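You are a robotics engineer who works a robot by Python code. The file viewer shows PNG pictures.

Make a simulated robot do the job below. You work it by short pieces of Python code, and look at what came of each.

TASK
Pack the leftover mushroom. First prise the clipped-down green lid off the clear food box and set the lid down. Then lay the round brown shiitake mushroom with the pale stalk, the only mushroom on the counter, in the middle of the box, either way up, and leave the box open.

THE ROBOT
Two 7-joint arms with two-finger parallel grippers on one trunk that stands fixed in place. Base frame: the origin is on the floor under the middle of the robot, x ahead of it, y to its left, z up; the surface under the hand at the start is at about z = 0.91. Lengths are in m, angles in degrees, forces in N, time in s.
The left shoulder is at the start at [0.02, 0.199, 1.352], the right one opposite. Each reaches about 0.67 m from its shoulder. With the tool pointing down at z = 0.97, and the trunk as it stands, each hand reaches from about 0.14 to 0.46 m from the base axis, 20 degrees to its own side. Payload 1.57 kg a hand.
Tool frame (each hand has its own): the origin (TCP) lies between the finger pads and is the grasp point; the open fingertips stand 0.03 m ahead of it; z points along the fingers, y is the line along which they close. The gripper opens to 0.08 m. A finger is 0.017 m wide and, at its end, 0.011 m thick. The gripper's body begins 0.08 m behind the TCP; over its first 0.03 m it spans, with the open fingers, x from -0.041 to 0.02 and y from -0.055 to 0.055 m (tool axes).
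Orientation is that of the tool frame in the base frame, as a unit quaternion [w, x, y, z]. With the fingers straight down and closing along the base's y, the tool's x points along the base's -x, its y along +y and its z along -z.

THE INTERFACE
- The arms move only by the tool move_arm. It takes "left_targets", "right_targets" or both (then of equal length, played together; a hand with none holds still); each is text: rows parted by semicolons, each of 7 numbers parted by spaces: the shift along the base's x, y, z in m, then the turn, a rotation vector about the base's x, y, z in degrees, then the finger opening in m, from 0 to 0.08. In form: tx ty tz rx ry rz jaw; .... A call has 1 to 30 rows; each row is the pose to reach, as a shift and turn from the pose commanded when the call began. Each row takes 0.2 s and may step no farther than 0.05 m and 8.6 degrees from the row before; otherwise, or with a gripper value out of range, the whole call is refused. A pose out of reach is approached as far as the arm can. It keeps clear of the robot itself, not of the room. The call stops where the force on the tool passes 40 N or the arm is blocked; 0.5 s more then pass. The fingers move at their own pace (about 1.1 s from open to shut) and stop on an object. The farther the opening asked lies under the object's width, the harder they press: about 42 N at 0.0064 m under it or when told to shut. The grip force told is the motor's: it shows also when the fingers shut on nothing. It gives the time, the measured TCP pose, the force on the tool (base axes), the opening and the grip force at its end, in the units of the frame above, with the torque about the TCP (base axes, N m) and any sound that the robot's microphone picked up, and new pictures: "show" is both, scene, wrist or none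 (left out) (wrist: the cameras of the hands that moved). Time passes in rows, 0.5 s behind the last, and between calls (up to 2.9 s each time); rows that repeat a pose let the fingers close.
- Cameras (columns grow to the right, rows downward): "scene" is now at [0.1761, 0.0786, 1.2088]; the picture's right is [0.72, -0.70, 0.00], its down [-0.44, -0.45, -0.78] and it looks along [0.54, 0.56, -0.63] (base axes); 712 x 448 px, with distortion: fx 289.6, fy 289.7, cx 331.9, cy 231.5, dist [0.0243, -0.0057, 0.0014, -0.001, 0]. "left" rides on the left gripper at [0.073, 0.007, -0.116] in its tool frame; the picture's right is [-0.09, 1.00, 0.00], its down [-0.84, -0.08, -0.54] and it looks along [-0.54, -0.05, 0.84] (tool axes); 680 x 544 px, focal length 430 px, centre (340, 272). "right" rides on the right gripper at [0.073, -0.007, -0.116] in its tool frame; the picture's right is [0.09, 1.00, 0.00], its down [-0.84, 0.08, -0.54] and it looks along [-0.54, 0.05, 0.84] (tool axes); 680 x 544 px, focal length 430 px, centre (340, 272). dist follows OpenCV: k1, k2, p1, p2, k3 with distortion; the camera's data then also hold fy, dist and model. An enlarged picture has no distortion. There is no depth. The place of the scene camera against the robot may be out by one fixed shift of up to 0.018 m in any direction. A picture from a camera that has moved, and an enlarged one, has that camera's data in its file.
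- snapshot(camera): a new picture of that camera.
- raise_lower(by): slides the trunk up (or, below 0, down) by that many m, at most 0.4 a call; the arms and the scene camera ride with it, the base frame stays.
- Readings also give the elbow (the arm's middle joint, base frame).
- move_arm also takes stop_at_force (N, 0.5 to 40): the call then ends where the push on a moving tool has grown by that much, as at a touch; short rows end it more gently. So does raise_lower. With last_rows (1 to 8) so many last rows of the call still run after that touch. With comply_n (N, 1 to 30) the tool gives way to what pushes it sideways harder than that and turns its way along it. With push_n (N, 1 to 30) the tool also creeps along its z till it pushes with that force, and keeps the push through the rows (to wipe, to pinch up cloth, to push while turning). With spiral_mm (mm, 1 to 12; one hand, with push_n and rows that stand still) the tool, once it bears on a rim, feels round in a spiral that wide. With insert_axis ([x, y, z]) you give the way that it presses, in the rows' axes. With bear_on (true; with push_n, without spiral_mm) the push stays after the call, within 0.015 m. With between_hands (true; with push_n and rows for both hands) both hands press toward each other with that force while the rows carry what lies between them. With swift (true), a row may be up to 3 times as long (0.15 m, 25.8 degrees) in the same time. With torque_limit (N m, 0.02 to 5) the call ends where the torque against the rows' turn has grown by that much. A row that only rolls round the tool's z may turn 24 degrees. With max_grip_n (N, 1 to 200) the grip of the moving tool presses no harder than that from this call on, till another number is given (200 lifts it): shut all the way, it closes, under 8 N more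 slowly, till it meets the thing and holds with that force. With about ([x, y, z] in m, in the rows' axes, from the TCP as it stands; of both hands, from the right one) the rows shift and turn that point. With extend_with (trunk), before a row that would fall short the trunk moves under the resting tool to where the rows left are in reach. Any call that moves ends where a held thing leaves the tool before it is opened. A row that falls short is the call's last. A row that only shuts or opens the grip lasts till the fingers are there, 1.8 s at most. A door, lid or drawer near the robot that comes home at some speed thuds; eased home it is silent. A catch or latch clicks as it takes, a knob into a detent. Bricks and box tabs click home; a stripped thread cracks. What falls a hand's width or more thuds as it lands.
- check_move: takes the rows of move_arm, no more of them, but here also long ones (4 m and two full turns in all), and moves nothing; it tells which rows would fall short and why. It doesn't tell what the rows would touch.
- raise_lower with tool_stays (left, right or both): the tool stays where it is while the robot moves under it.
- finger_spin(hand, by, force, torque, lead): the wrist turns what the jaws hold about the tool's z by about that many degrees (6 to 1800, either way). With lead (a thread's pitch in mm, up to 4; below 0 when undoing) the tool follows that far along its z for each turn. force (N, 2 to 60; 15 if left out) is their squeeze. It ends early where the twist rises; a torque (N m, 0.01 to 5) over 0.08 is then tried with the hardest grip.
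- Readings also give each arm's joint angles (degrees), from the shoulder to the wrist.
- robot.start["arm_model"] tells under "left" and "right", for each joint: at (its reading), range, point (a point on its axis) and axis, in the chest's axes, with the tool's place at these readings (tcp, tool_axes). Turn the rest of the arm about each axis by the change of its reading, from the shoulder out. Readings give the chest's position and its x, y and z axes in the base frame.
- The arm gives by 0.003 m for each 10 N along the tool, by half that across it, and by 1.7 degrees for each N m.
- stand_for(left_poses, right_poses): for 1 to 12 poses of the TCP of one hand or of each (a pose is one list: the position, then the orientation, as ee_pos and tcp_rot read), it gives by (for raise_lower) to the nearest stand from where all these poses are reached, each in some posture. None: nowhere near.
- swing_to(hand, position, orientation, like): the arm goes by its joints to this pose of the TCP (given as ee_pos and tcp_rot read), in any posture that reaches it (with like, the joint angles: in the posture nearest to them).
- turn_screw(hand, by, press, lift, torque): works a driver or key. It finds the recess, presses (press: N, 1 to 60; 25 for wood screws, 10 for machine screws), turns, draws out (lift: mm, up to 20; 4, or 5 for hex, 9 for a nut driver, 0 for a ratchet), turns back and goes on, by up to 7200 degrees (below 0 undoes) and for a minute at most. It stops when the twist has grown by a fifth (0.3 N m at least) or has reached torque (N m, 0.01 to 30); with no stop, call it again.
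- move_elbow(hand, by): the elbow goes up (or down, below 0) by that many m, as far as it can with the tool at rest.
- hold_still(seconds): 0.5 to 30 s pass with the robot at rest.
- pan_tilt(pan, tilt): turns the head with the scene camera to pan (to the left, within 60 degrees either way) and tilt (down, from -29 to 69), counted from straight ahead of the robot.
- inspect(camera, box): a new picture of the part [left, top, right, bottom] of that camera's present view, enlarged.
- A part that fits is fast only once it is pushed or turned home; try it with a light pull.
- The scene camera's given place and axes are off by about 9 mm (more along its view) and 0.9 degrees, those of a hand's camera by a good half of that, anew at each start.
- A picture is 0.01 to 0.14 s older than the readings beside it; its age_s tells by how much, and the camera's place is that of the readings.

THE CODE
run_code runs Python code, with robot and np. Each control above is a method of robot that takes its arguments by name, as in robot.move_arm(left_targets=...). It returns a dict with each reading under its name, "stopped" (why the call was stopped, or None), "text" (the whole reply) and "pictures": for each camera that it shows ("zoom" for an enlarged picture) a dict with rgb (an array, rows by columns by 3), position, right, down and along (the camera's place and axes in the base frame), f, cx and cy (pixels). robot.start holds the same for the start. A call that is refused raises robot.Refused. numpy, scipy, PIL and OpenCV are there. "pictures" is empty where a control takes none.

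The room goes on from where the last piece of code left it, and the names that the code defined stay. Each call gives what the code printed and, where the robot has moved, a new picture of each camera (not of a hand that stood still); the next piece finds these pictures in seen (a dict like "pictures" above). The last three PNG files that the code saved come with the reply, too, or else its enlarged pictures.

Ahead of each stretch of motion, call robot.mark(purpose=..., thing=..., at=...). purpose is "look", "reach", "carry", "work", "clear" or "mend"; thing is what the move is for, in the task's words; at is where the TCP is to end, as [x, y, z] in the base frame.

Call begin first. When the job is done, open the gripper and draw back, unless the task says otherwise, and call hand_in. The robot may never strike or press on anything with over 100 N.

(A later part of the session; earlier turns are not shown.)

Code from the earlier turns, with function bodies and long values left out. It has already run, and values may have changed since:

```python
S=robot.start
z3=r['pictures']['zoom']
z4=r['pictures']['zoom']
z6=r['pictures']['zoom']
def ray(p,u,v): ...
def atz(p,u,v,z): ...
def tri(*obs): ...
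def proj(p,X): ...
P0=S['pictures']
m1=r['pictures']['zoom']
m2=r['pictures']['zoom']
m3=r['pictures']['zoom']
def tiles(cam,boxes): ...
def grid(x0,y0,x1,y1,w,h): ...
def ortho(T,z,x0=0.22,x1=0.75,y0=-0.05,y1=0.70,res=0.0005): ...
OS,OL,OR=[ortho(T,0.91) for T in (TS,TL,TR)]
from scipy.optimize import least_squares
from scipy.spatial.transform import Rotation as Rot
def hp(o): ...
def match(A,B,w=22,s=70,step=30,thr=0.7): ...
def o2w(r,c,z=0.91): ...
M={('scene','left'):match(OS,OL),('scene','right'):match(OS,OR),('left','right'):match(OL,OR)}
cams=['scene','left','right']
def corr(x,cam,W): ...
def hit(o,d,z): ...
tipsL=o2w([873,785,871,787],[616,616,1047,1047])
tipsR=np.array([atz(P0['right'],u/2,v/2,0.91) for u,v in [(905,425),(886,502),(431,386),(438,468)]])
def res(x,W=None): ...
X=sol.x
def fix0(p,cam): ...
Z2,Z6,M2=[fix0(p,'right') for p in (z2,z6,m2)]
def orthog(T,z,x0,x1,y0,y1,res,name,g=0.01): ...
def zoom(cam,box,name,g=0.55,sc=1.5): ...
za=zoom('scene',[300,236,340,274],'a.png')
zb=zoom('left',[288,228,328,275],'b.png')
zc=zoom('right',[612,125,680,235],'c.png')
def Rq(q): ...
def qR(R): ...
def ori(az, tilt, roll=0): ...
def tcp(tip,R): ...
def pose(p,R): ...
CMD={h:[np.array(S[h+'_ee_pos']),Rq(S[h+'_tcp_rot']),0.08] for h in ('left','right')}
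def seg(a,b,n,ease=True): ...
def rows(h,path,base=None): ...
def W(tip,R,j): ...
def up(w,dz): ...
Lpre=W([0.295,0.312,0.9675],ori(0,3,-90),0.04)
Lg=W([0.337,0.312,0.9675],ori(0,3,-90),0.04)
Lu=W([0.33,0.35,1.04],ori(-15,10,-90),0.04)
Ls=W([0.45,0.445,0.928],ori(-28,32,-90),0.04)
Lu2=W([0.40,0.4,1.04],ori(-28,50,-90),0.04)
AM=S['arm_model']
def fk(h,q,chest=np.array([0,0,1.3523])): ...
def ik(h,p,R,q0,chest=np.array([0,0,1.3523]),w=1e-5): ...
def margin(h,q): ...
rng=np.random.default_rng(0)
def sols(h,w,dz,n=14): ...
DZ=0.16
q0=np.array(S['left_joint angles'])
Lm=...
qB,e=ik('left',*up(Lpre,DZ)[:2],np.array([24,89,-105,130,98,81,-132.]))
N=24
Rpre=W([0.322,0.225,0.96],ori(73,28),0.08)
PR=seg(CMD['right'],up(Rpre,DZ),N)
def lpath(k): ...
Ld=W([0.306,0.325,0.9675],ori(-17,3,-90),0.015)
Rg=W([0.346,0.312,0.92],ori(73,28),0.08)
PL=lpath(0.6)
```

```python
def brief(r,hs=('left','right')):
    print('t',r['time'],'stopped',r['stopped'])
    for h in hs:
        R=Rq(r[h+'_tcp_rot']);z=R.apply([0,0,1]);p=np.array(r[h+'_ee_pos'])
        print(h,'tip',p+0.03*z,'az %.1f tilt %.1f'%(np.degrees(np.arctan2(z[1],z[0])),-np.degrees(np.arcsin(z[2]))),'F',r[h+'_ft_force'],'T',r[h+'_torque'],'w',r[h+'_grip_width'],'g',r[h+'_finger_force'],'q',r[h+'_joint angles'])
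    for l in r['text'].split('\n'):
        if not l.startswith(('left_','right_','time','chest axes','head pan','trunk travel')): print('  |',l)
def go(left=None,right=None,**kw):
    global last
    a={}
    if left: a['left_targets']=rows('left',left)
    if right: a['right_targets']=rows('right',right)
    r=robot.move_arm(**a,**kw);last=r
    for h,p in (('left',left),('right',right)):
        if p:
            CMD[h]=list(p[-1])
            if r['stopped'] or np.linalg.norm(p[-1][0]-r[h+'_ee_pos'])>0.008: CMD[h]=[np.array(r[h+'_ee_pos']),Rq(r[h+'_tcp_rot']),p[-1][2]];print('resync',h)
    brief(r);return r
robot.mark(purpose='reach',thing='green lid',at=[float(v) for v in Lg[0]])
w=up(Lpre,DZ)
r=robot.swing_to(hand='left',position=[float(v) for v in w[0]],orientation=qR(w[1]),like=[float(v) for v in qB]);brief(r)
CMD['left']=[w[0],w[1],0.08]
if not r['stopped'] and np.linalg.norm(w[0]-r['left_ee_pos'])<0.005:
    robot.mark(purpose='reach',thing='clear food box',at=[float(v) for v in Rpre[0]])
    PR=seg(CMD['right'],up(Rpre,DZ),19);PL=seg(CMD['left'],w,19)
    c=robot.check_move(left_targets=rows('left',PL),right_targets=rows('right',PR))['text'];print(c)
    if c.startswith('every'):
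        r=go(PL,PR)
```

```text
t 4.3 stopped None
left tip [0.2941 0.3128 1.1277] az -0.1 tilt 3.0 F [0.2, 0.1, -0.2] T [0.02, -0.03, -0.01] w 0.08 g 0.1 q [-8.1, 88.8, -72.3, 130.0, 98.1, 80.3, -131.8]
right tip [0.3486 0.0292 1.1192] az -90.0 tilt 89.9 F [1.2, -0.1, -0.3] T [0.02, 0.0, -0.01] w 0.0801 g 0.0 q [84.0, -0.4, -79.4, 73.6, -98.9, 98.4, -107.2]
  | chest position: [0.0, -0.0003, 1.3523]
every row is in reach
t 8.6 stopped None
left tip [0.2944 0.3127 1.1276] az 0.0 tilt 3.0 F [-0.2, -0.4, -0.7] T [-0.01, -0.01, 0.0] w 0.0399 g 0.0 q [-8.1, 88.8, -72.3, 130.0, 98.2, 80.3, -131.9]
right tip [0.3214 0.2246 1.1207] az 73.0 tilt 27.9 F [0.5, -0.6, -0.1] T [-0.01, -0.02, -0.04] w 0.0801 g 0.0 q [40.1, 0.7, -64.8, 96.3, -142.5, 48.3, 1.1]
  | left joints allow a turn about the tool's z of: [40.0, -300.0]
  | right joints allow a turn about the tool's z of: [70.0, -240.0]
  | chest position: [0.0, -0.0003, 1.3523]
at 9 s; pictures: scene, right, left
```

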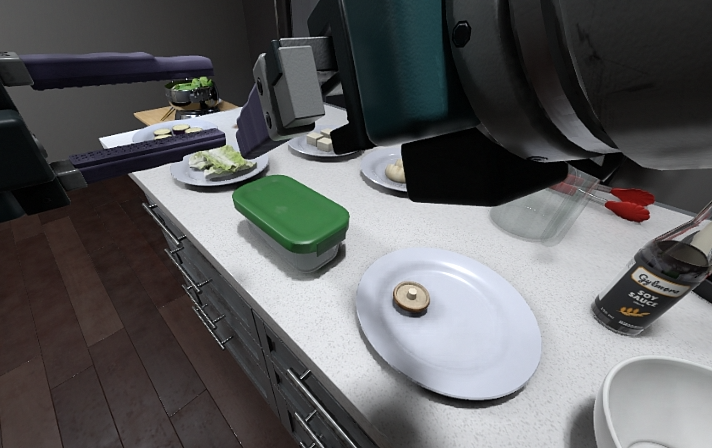

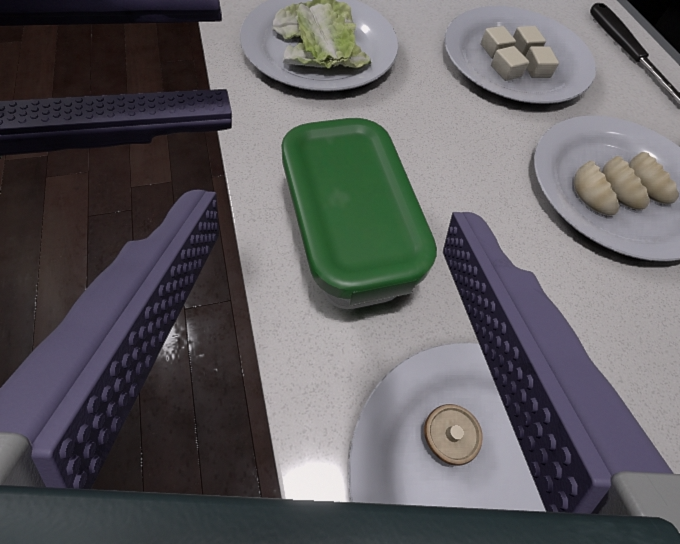

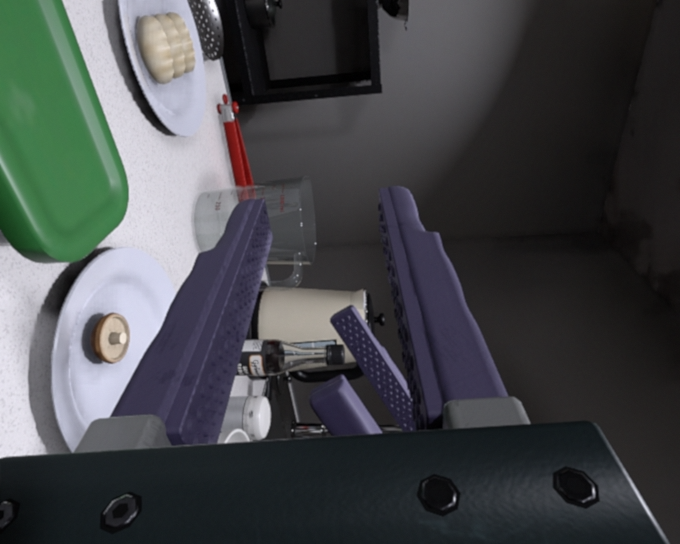

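```python
def fix(p,cam,r=None):
    r=r or last
    if cam=='scene': return fix0(p,cam)
    i=cams.index(cam);D=Rq(r[cam+'_tcp_rot'])*Rq(S[cam+'_tcp_rot']).inv()
    q=dict(p);R=Rot.from_rotvec(D.apply(X[6*i+3:6*i+6]));q['position']=p['position']+D.apply(X[6*i:6*i+3])
    for k in ('right','down','along'): q[k]=R.apply(p[k])
    return q
S1=last;P1=dict(seen)
sc=fix(seen['scene'],'scene');RR=Rq(last['right_tcp_rot']);pr=np.array(last['right_ee_pos'])
print('cam in tool',RR.inv().apply(sc['position']-pr))
for uv in [(404,150),(410,200),(500,205),(565,178),(380,143),(540,161),(690,168)]:
    o,d=ray(sc,*uv);o=RR.inv().apply(o-pr);d=RR.inv().apply(d)
    print(uv,[(o+d*(y-o[1])/d[1]).round(3) for y in (-0.04,-0.02,0,0.02)])
for c in ('left','right'):
    p=fix(seen[c],c);print(c,proj(p,[0.406,0.1613,0.9347]),proj(p,[0.3541,0.2655,0.951]),proj(p,[0.4038,0.2662,0.9714]))
s1=zoom('scene',[220,0,712,230],'a.png',g=0.5)
r1=zoom('right',[300,250,440,320],'b.png',g=0.8,sc=1.5)
r2=zoom('right',[0,0,250,170],'c.png',g=0.6,sc=1.5)
```

```text
cam in tool [-0.0191 -0.083  -0.1673]
(404, 150) [array([-0.02 , -0.04 , -0.113]), array([-0.021, -0.02 , -0.087]), array([-0.022,  0.   , -0.062]), array([-0.022,  0.02 , -0.037])]
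(410, 200) [array([-0.032, -0.04 , -0.112]), array([-0.038, -0.02 , -0.087]), array([-0.044,  0.   , -0.061]), array([-0.05 ,  0.02 , -0.035])]
(500, 205) [array([-0.032, -0.04 , -0.135]), array([-0.038, -0.02 , -0.12 ]), array([-0.044,  0.   , -0.105]), array([-0.05 ,  0.02 , -0.089])]
(565, 178) [array([-0.028, -0.04 , -0.144]), array([-0.032, -0.02 , -0.133]), array([-0.036,  0.   , -0.123]), array([-0.04 ,  0.02 , -0.112])]
(380, 143) [array([-0.018, -0.04 , -0.104]), array([-0.017, -0.02 , -0.074]), array([-0.016,  0.   , -0.045]), array([-0.016,  0.02 , -0.016])]
(540, 161) [array([-0.025, -0.04 , -0.141]), array([-0.028, -0.02 , -0.129]), array([-0.031,  0.   , -0.117]), array([-0.034,  0.02 , -0.105])]
(690, 168) [array([-0.027, -0.04 , -0.155]), array([-0.031, -0.02 , -0.149]), array([-0.035,  0.   , -0.143]), array([-0.039,  0.02 , -0.137])]
left [121.4419 339.7575] [ 41.9184 264.1405] [115.7041 223.4521]
right [455.9575 430.8174] [349.2812 304.2937] [416.0788 278.8118]
at 9 s; pictures: a.png, b.png, c.png
```

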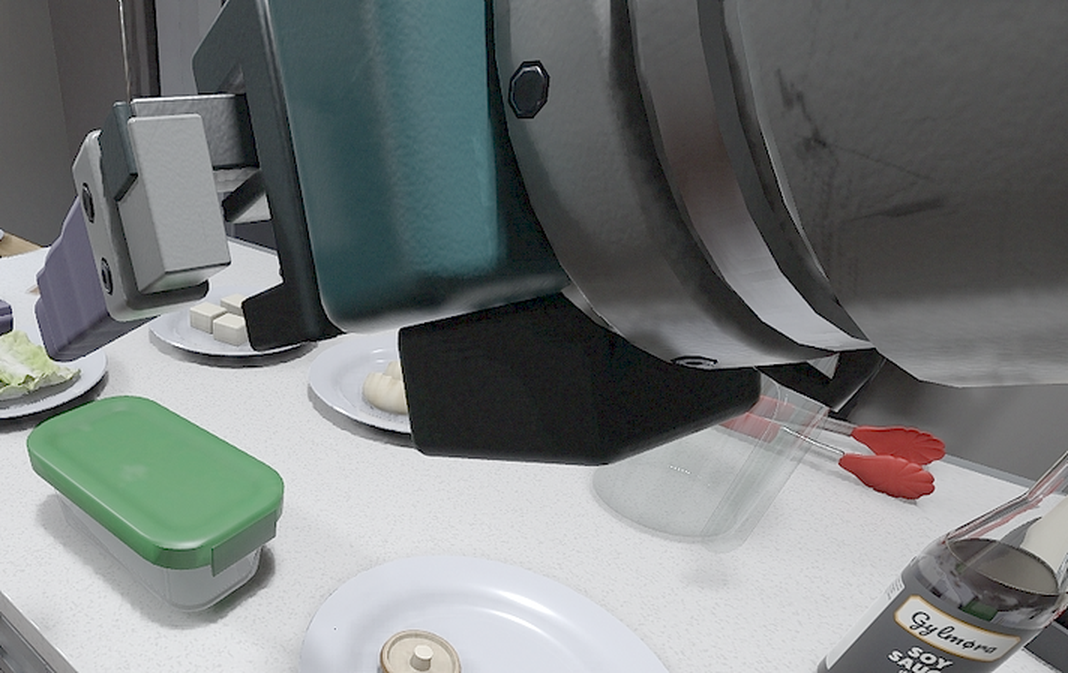

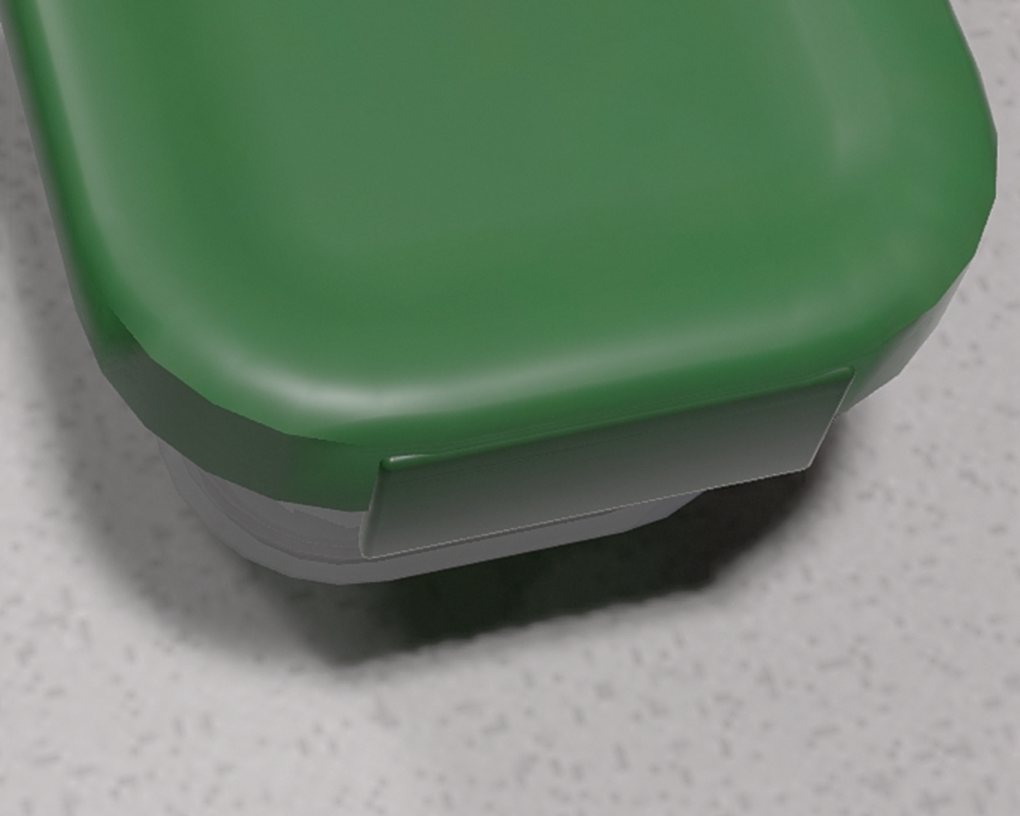

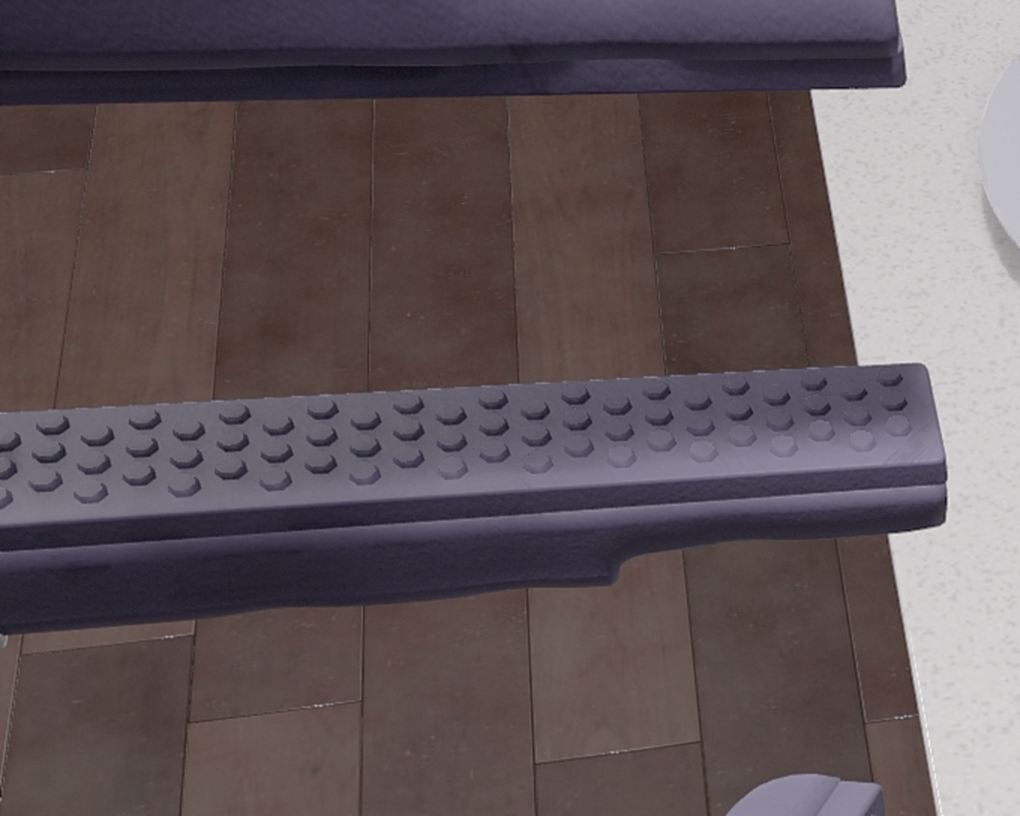

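```python
TR1=[fix(p,'right') for p in tiles('right',grid(210,0,680,500,170,136))]
l1=fix(robot.inspect(camera='left',box=[80,305,160,370])['pictures']['zoom'],'left')
R1=fix(r1,'right');R2=fix(r2,'right')
robot.mark(purpose='reach',thing='green lid',at=[float(v) for v in Lg[0]])
last=robot.raise_lower(by=-DZ);brief(last)
for h in CMD: CMD[h][0]=CMD[h][0]-[0,0,DZ]
l2=zoom('left',[220,130,440,306],'a.png',g=0.7,sc=1.5)
s2=zoom('scene',[200,30,440,180],'b.png',g=0.7,sc=1.5)
r3=zoom('right',[200,0,560,260],'c.png',g=0.7,sc=1.5)
```

```text
t 11.1 stopped None
left tip [0.295  0.3129 0.9686] az 0.1 tilt 3.2 F [0.1, -0.1, -0.6] T [-0.02, 0.02, 0.02] w 0.0399 g 0.0 q [-9.4, 88.8, -70.9, 130.0, 98.2, 80.2, -131.9]
right tip [0.3209 0.2254 0.9624] az 72.9 tilt 27.9 F [0.9, -0.4, 0.1] T [0.0, 0.01, 0.0] w 0.0801 g 0.0 q [39.4, 0.4, -63.9, 96.2, -142.5, 48.8, 0.0]
  | chest position: [0.0006, -0.0006, 1.1926]
at 11 s; pictures: scene, right, left, a.png, b.png, c.png
```

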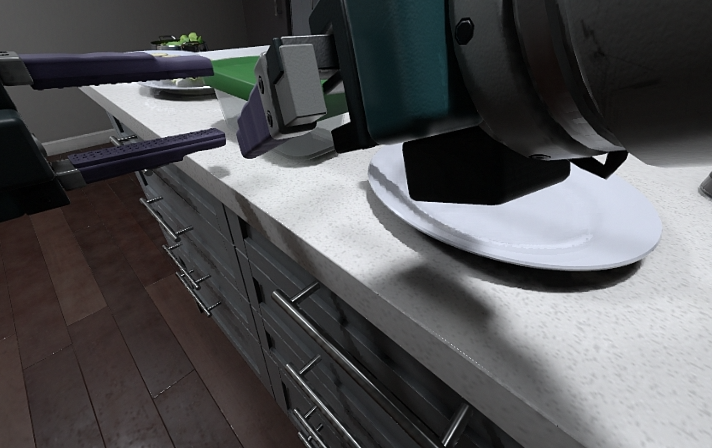

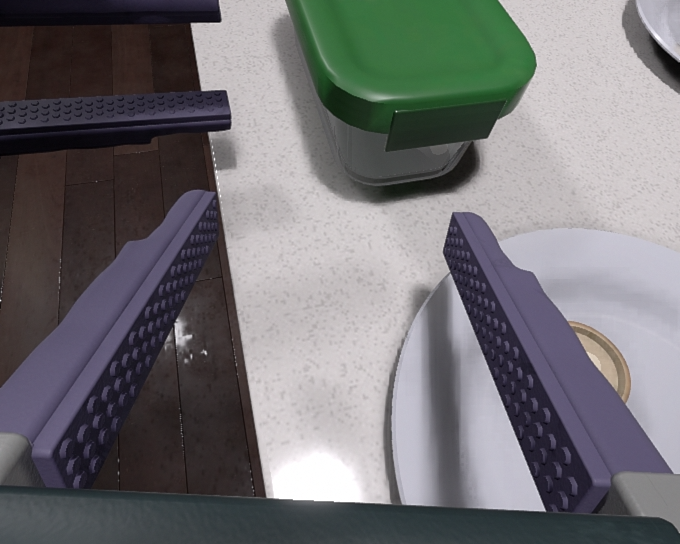

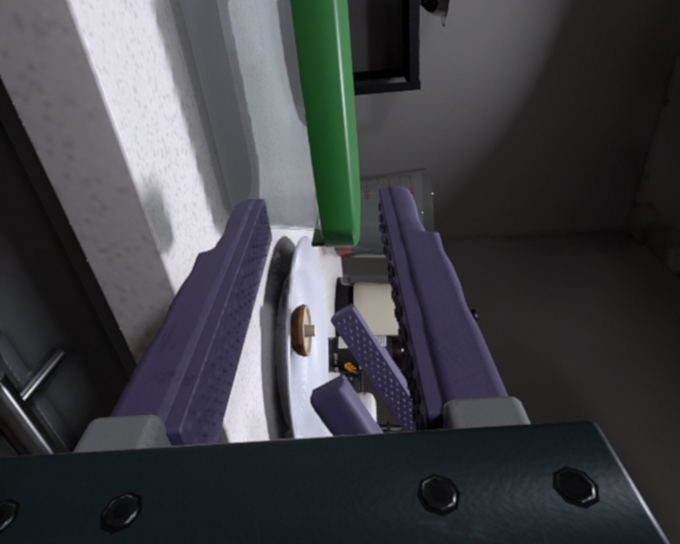

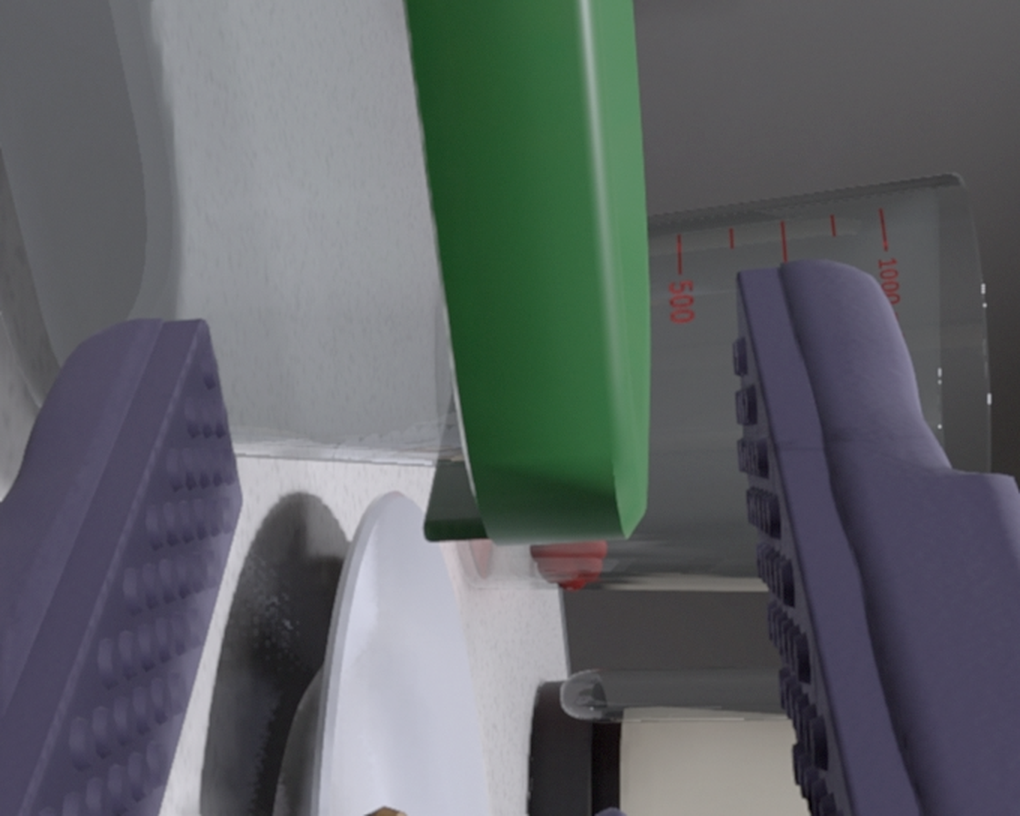

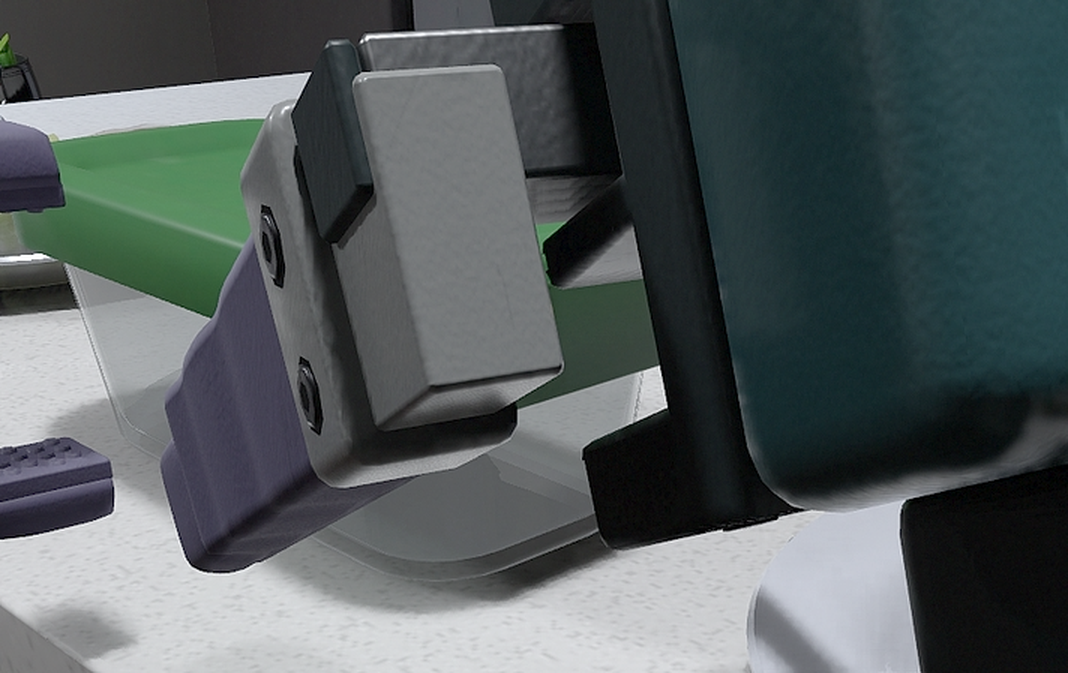

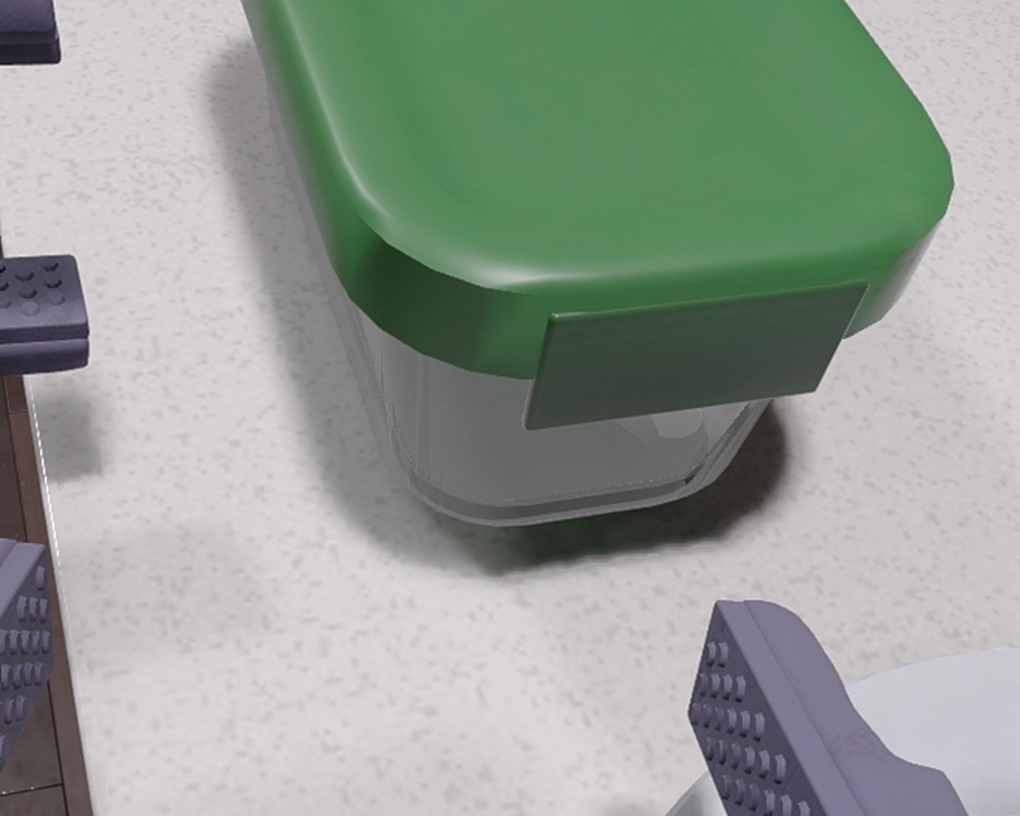

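```python
S2=last;P2=dict(seen)
L2=fix(l2,'left');R3=fix(r3,'right');SC2=fix(s2,'scene')
def atx(p,u,v,x):
    o,d=ray(p,u,v); return o+d*(x-o[0])/d[0]
print('skirt bottom',atx(L2,408/1.5,0,0.330),atx(L2,445/1.5,270/1.5,0.330))
print('top',atx(L2,633/1.5,0,0.335),atx(L2,650/1.5,300/1.5,0.335))
print('tab nb',tri((L2,427/1.5,539/1.5),(R3,526/1.5,428/1.5)),tri((R1,367/1.5,557/1.5),(R3,526/1.5,428/1.5)),tri((R1,367/1.5,557/1.5),(R3,526/1.5,428/1.5),(Z6,587,73)))
print('tab ft',tri((R1,853/1.5,370/1.5),(R3,867/1.5,284/1.5)),tri((Z6,516,440),(R3,867/1.5,284/1.5)))
print('L lower tip corners',tri((L2,206/1.5,321/1.5),(R3,76/1.5,256/1.5)),tri((L2,242/1.5,500/1.5),(R3,88/1.5,322/1.5)),tri((L2,242/1.5,500/1.5),(SC2,112/1.5,460/1.5)))
print('bottom');print(np.array([atz(R3,u/1.5,v/1.5,0.9092) for u,v in [(412,492),(440,513),(490,526),(530,524),(645,508),(690,497),(715,478)]]))
print('skirt');print(np.array([atz(R3,u/1.5,v/1.5,0.959) for u,v in [(325,262),(352,303),(388,335),(437,359),(490,375)]]))
l3=zoom('left',[270,290,350,370],'a.png',g=0.7,sc=1.5);L3=fix(l3,'left')
s3=zoom('scene',[205,75,265,135],'b.png',g=0.9,sc=1.5);SC3=fix(s3,'scene')
r4=zoom('right',[310,100,490,195],'c.png',g=0.7,sc=2);R4=fix(r4,'right')
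```

```text
skirt bottom [0.33   0.3363 0.9627] [0.33   0.3105 0.963 ]
top [0.335  0.3335 0.9827] [0.335  0.304  0.9824]
tab nb (array([0.3542, 0.2655, 0.9514]), [0.0024, 0.0024]) (array([0.355 , 0.2664, 0.947 ]), [0.0006, 0.0006]) (array([0.3546, 0.2661, 0.9486]), [0.0009, 0.0009, 0.0011])
tab ft (array([0.4059, 0.2675, 0.9671]), [0.0003, 0.0003]) (array([0.4059, 0.269 , 0.967 ]), [0.0009, 0.0009])
L lower tip corners (array([0.2925, 0.3204, 0.947 ]), [0.0025, 0.0025]) (array([0.2925, 0.3041, 0.9471]), [0.0026, 0.0026]) (array([0.2928, 0.3057, 0.9481]), [0.0009, 0.0009])
bottom
[[0.3457 0.2896 0.9092]
 [0.3497 0.2836 0.9092]
 [0.3582 0.2788 0.9092]
 [0.3659 0.2779 0.9092]
 [0.3894 0.2777 0.9092]
 [0.3994 0.2787 0.9092]
 [0.4062 0.2825 0.9092]]
skirt
[[0.3281 0.2944 0.959 ]
 [0.3301 0.2847 0.959 ]
 [0.3338 0.2771 0.959 ]
 [0.3397 0.2711 0.959 ]
 [0.3466 0.2666 0.959 ]]
at 11 s; pictures: a.png, b.png, c.png
```

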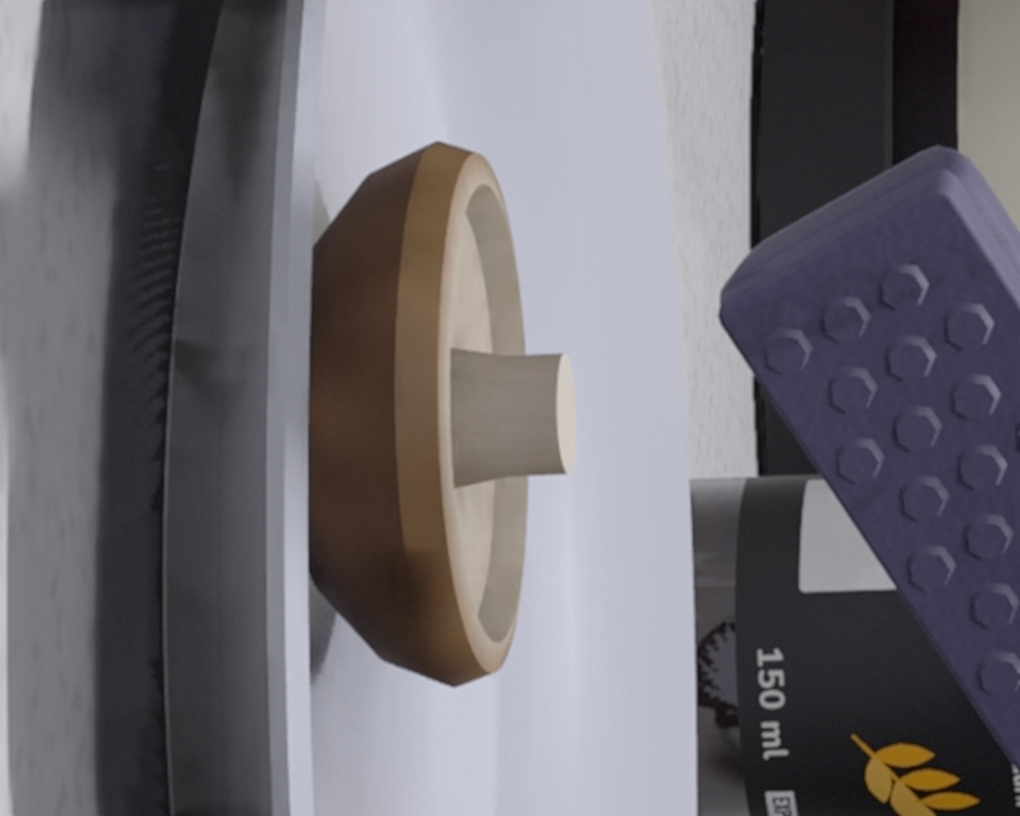

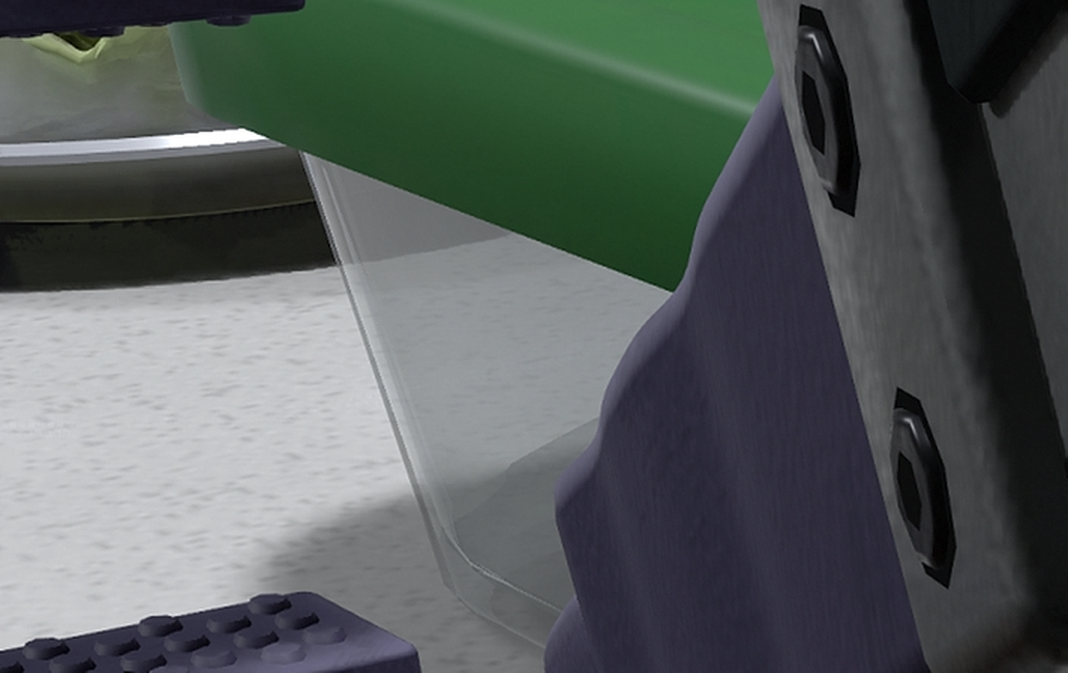

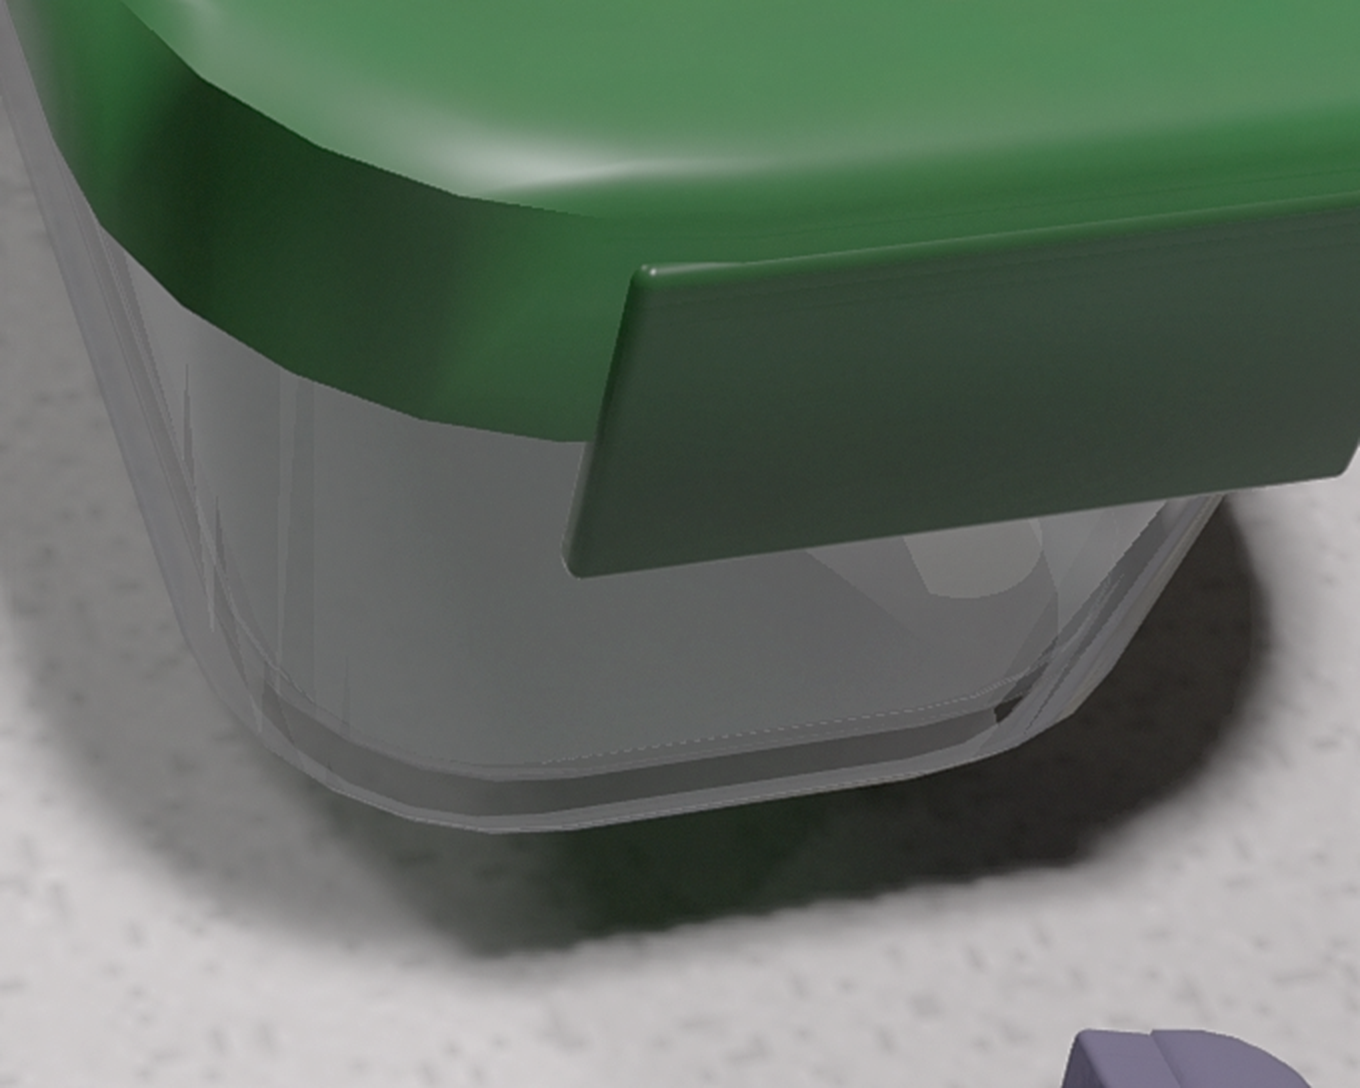

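```python
def unfix(q,ref):
    p=dict(q)
    for k in ('position','right','down','along'): p[k]=ref[k]
    return p
TR1raw=[unfix(p,P1['right']) for p in TR1]
TR2raw=tiles('right',grid(210,0,680,480,170,136))
V={'S0':('scene',P0['scene'],S),'L0':('left',P0['left'],S),'R0':('right',P0['right'],S),'L1':('left',P1['left'],S1),'R1':('right',P1['right'],S1),'S2':('scene',s2,S2),'L2':('left',l2,S2),'R2':('right',r3,S2)}
OR1=ortho(TR1raw,0.91);OR2=ortho(TR2raw,0.91)
MM={('S0','L0'):M[('scene','left')],('S0','R0'):M[('scene','right')],('L0','R0'):M[('left','right')],('S0','R1'):match(OS,OR1),('R2','S0'):match(OR2,OS,step=22),('R2','R1'):match(OR2,OR1)}
print({k:len(v) for k,v in MM.items()})
def ob(v,p,u,w,s=1): return (v,ray(p,u/s,w/s)[1])
PTS={'nb':[ob('S0',z4,270,324),ob('R0',z6,587,73),ob('R1',r1,367,557,1.5),ob('R2',r4,578,577,2),ob('L2',l2,427,539,1.5)],
'nt':[ob('S0',z4,267,232),ob('L0',z3,46,249),ob('R1',r1,386,462,1.5),ob('R2',r4,648,272,2)],
'fb':[ob('S0',z4,463,198),ob('R0',z6,434,379),ob('R1',r1,809,466,1.5),ob('R2',r4,1343,473,2)],
'ft':[ob('S0',z4,467,110),ob('R0',z6,516,440),ob('R1',r1,853,370,1.5),ob('R2',r3,867,284,1.5)],
'stalk':[ob('S0',m1,357,162),ob('R0',m2,365,313),ob('L0',m3,298,311),ob('L2',l3,567,413,1.5),ob('R1',P1['right'],456,433),ob('L1',P1['left'],120.5,338)],
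'Lt1':[ob('L2',l2,206,321,1.5),ob('R2',r3,76,256,1.5),ob('S2',s3,308,592,1.5)],
'Lt2':[ob('L2',l2,242,500,1.5),ob('R2',r3,88,322,1.5),ob('S2',s3,417,645,1.5)],
'Rt1':[ob('L2',l3,945,160,1.5),ob('R2',r3,719,602,1.5)],
'Rt2':[ob('L2',l3,724,314,1.5),ob('R2',r3,689,714,1.5)]}
def vcorr(x,v):
    cam,p,r=V[v];i=cams.index(cam);k=21+6*list(V).index(v)
    D=Rot.identity() if cam=='scene' else Rq(r[cam+'_tcp_rot'])*Rq(S[cam+'_tcp_rot']).inv()
    return p['position']+D.apply(x[6*i:6*i+3])+x[k:k+3],Rot.from_rotvec(D.apply(x[6*i+3:6*i+6])+x[k+3:k+6])
def res2(x,out=None):
    C={v:vcorr(x,v) for v in V};R=[]
    for (a,b),m in MM.items():
        da=C[a][1].apply(o2w(m[:,0],m[:,1])-V[a][1]['position']);db=C[b][1].apply(o2w(m[:,2],m[:,3])-V[b][1]['position'])
        u=hit(C[a][0],da,x[18])-C[b][0];u/=np.linalg.norm(u,axis=1)[:,None];v=db/np.linalg.norm(db,axis=1)[:,None]
        e=((u-v)/0.0015).ravel();R.append(e/(1+(e/2)**2)**0.35)
    PP={}
    for n,obs in PTS.items():
        A=np.zeros((3,3));b=np.zeros(3);L=[]
        for v,d in obs:
            d=C[v][1].apply(d);Mx=np.eye(3)-np.outer(d,d);A+=Mx;b+=Mx@C[v][0];L.append((C[v][0],Mx))
        P=np.linalg.solve(A,b);PP[n]=P
        for o,Mx in L: R.append(Mx@(P-o)/0.0003)
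        if out: print(n,P,[round(float(np.linalg.norm(Mx@(P-o))),4) for o,Mx in L])
    for h,a,b,y in (('left','Lt1','Lt2',-(x[20]-0.04)/2),('right','Rt1','Rt2',x[20]/2)):
        t=Rq(S2[h+'_tcp_rot']).inv().apply((PP[a]+PP[b])/2-S2[h+'_ee_pos']);R.append((t-[0,y,x[19]])/0.0008)
        if out: print(h,t)
    sg=np.array([.008]*3+[.012]*3+([.004]*3+[.007]*3)*2)
    R.append(x[:18]/sg);R.append([(x[18]-0.91)/0.004]);R.append(x[21:]/np.tile([.0007]*3+[.002]*3,len(V)))
    for cam,v,t in (('left','L0',tipsL),('right','R0',tipsR)):
        e=np.array(S[cam+'_ee_pos']);h=hit(*corr(x,cam,t),e[2]-x[19])-e
        R.append([h[:,0].mean()/0.001,h[:,1].mean()/0.0007,(h[:2,1].mean()-h[2:,1].mean()-x[20])/0.0003])
    R.append([(x[19]-0.03)/0.001,(x[20]-0.082)/0.001])
    return np.concatenate(R)
sol=least_squares(res2,np.concatenate([X[:21],np.zeros(6*len(V))]),x_scale=0.001);X2=sol.x
print(X2[:18].reshape(3,6),X2[18:21]);print(X2[21:].reshape(-1,6));res2(X2,1)
def fv(p,v):
    o,R=vcorr(X2,v);q=dict(p);q['position']=o
    for k in ('right','down','along'): q[k]=R.apply(p[k])
    return q
L2=fv(l2,'L2');R4=fv(r4,'R2');ZA=fv(za,'S0');ZB=fv(zb,'L0');ZC=fv(zc,'R0');SC3=fv(s3,'S2')
print('skirt v',tri((R4,100/2,224/2),(ZB,660/1.5,66/1.5)),tri((R4,183/2,305/2),(ZB,526/1.5,128/1.5)),tri((R4,293/2,372/2),(ZB,417/1.5,221/1.5),(ZA,222/1.5,316/1.5)),tri((R4,53/2,133/2),(ZB,806/1.5,35/1.5)))
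print('skirt bottom',atx(L2,408/1.5,0,0.330),atx(L2,445/1.5,270/1.5,0.330))
print('top',atx(L2,633/1.5,0,0.335),atx(L2,650/1.5,300/1.5,0.335))
```

```text
{('S0', 'L0'): 285, ('S0', 'R0'): 253, ('L0', 'R0'): 140, ('S0', 'R1'): 292, ('R2', 'S0'): 224, ('R2', 'R1'): 66}
[[ 0.0122 -0.0044 -0.0135 -0.0046 -0.0074 -0.0073]
 [ 0.0044  0.0054  0.0021  0.0044  0.0023  0.0002]
 [ 0.0047  0.0028 -0.0076 -0.0008  0.0021 -0.0045]] [0.9094 0.0294 0.0825]
[[-0.      0.0001  0.0002  0.0004 -0.0004  0.0002]
 [-0.0002  0.0002 -0.      0.0003  0.0012 -0.0001]
 [ 0.0004 -0.0001  0.0003  0.0002  0.0007 -0.0005]
 [ 0.     -0.0005  0.0005 -0.0017 -0.001  -0.001 ]
 [ 0.0002  0.0007 -0.0007 -0.001  -0.0003  0.0005]
 [ 0.0001 -0.0001 -0.0003 -0.0006  0.0001 -0.0004]
 [-0.0002 -0.0002 -0.001   0.0017  0.0016 -0.0005]
 [ 0.0005  0.0001  0.0013  0.0014 -0.0001 -0.0003]]
nb [0.3548 0.2652 0.9513] [0.0, 0.0001, 0.0, 0.0, 0.0001]
nt [0.3546 0.2655 0.9725] [0.0003, 0.0005, 0.0001, 0.0002]
fb [0.4041 0.2653 0.951 ] [0.0001, 0.0, 0.0001, 0.0001]
ft [0.4043 0.2659 0.9716] [0.0002, 0.0002, 0.0001, 0.0002]
stalk [0.4059 0.161  0.9351] [0.0003, 0.0004, 0.0003, 0.0002, 0.0007, 0.0001]
Lt1 [0.2927 0.3205 0.9472] [0.0001, 0.0001, 0.0001]
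Lt2 [0.2927 0.3043 0.9473] [0.0001, 0.0001, 0.0001]
Rt1 [0.3613 0.2171 0.9695] [0.0006, 0.0006]
Rt2 [0.3581 0.209  0.9557] [0.0002, 0.0002]
left [-0.0005 -0.0214  0.029 ]
right [-0.0001  0.0407  0.0296]
skirt v (array([0.3314, 0.2877, 0.9605]), [0.0, 0.0]) (array([0.3344, 0.2805, 0.9605]), [0.0, 0.0]) (array([0.3392, 0.2743, 0.9605]), [0.0, 0.0, 0.0]) (array([0.3304, 0.2953, 0.9608]), [0.0001, 0.0001])
skirt bottom [0.33   0.3346 0.9611] [0.33   0.3087 0.9612]
top [0.335  0.3316 0.9812] [0.335  0.302  0.9807]
at 11 s; pictures: 123_zoom.png, 124_zoom.png, 125_zoom.png
```

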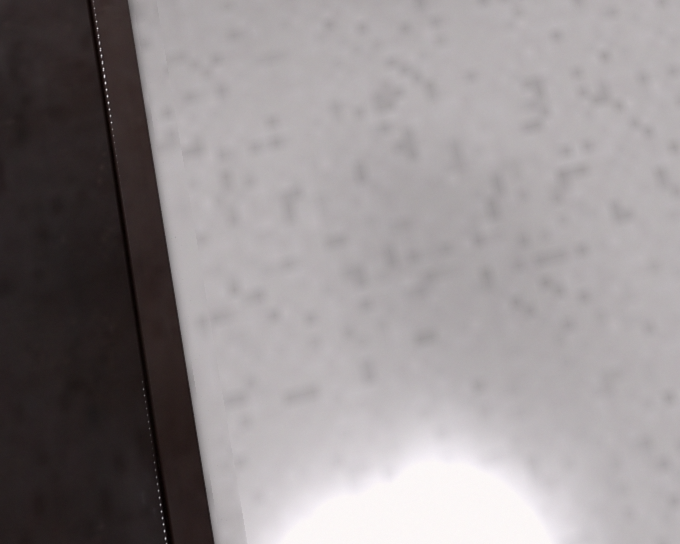

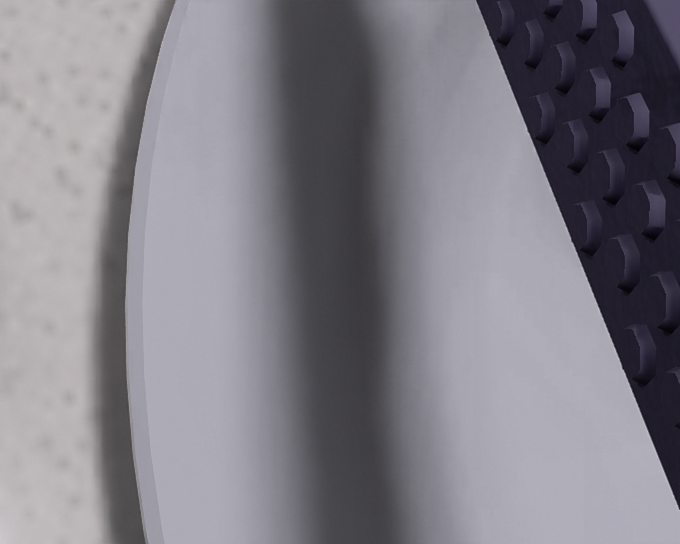

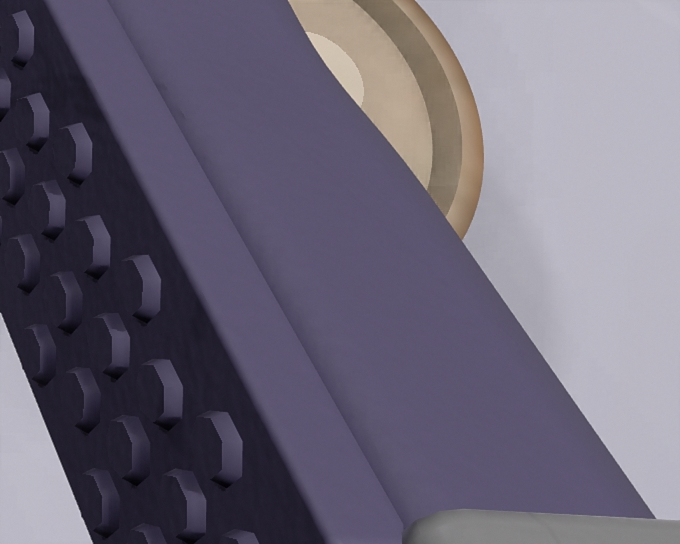

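```python
X=X2.copy()
Lg=W([0.3393,0.314,0.970],ori(0,3,-90),0.036)
robot.mark(purpose='reach',thing='green lid',at=[float(v) for v in Lg[0]])
r=go(left=seg(CMD['left'],Lg,6),stop_at_force=5)
if not r['stopped']:
    r=go(left=[[Lg[0],Lg[1],0.0]],max_grip_n=25)
l4=zoom('left',[220,130,440,306],'a.png',g=0.7,sc=1.5)
r5=zoom('right',[230,0,550,240],'c.png',g=0.7,sc=1.5)
```

```text
t 13.3 stopped None
left tip [0.3409 0.3146 0.9699] az 0.0 tilt 3.0 F [-0.3, -0.8, 0.4] T [-0.01, -0.02, -0.01] w 0.037 g 0.1 q [-3.4, 86.6, -64.9, 127.1, 105.5, 70.6, -133.2]
right tip [0.3215 0.225  0.9605] az 72.9 tilt 27.9 F [0.2, -0.3, -0.1] T [0.02, 0.01, 0.0] w 0.0801 g 0.0 q [39.3, 0.4, -64.0, 96.0, -142.5, 48.6, -0.1]
  | left joints allow a turn about the tool's z of: [30.0, -300.0]
  | chest position: [0.0006, -0.0006, 1.1926]
t 14.8 stopped None
left tip [0.3397 0.3134 0.9706] az 0.0 tilt 3.0 F [-0.1, -0.8, 0.2] T [-0.01, -0.03, 0.0] w 0.0157 g 23.0 q [-3.5, 86.6, -65.0, 127.3, 105.5, 70.7, -133.4]
right tip [0.3214 0.225  0.9604] az 72.9 tilt 27.9 F [0.5, -1.2, -0.2] T [0.02, 0.0, -0.01] w 0.0801 g 0.1 q [39.3, 0.4, -64.0, 96.0, -142.4, 48.6, -0.2]
  | left joints allow a turn about the tool's z of: [30.0, -300.0]
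  | chest position: [0.0006, -0.0006, 1.1926]
at 15 s; pictures: scene, left, a.png, c.png
```

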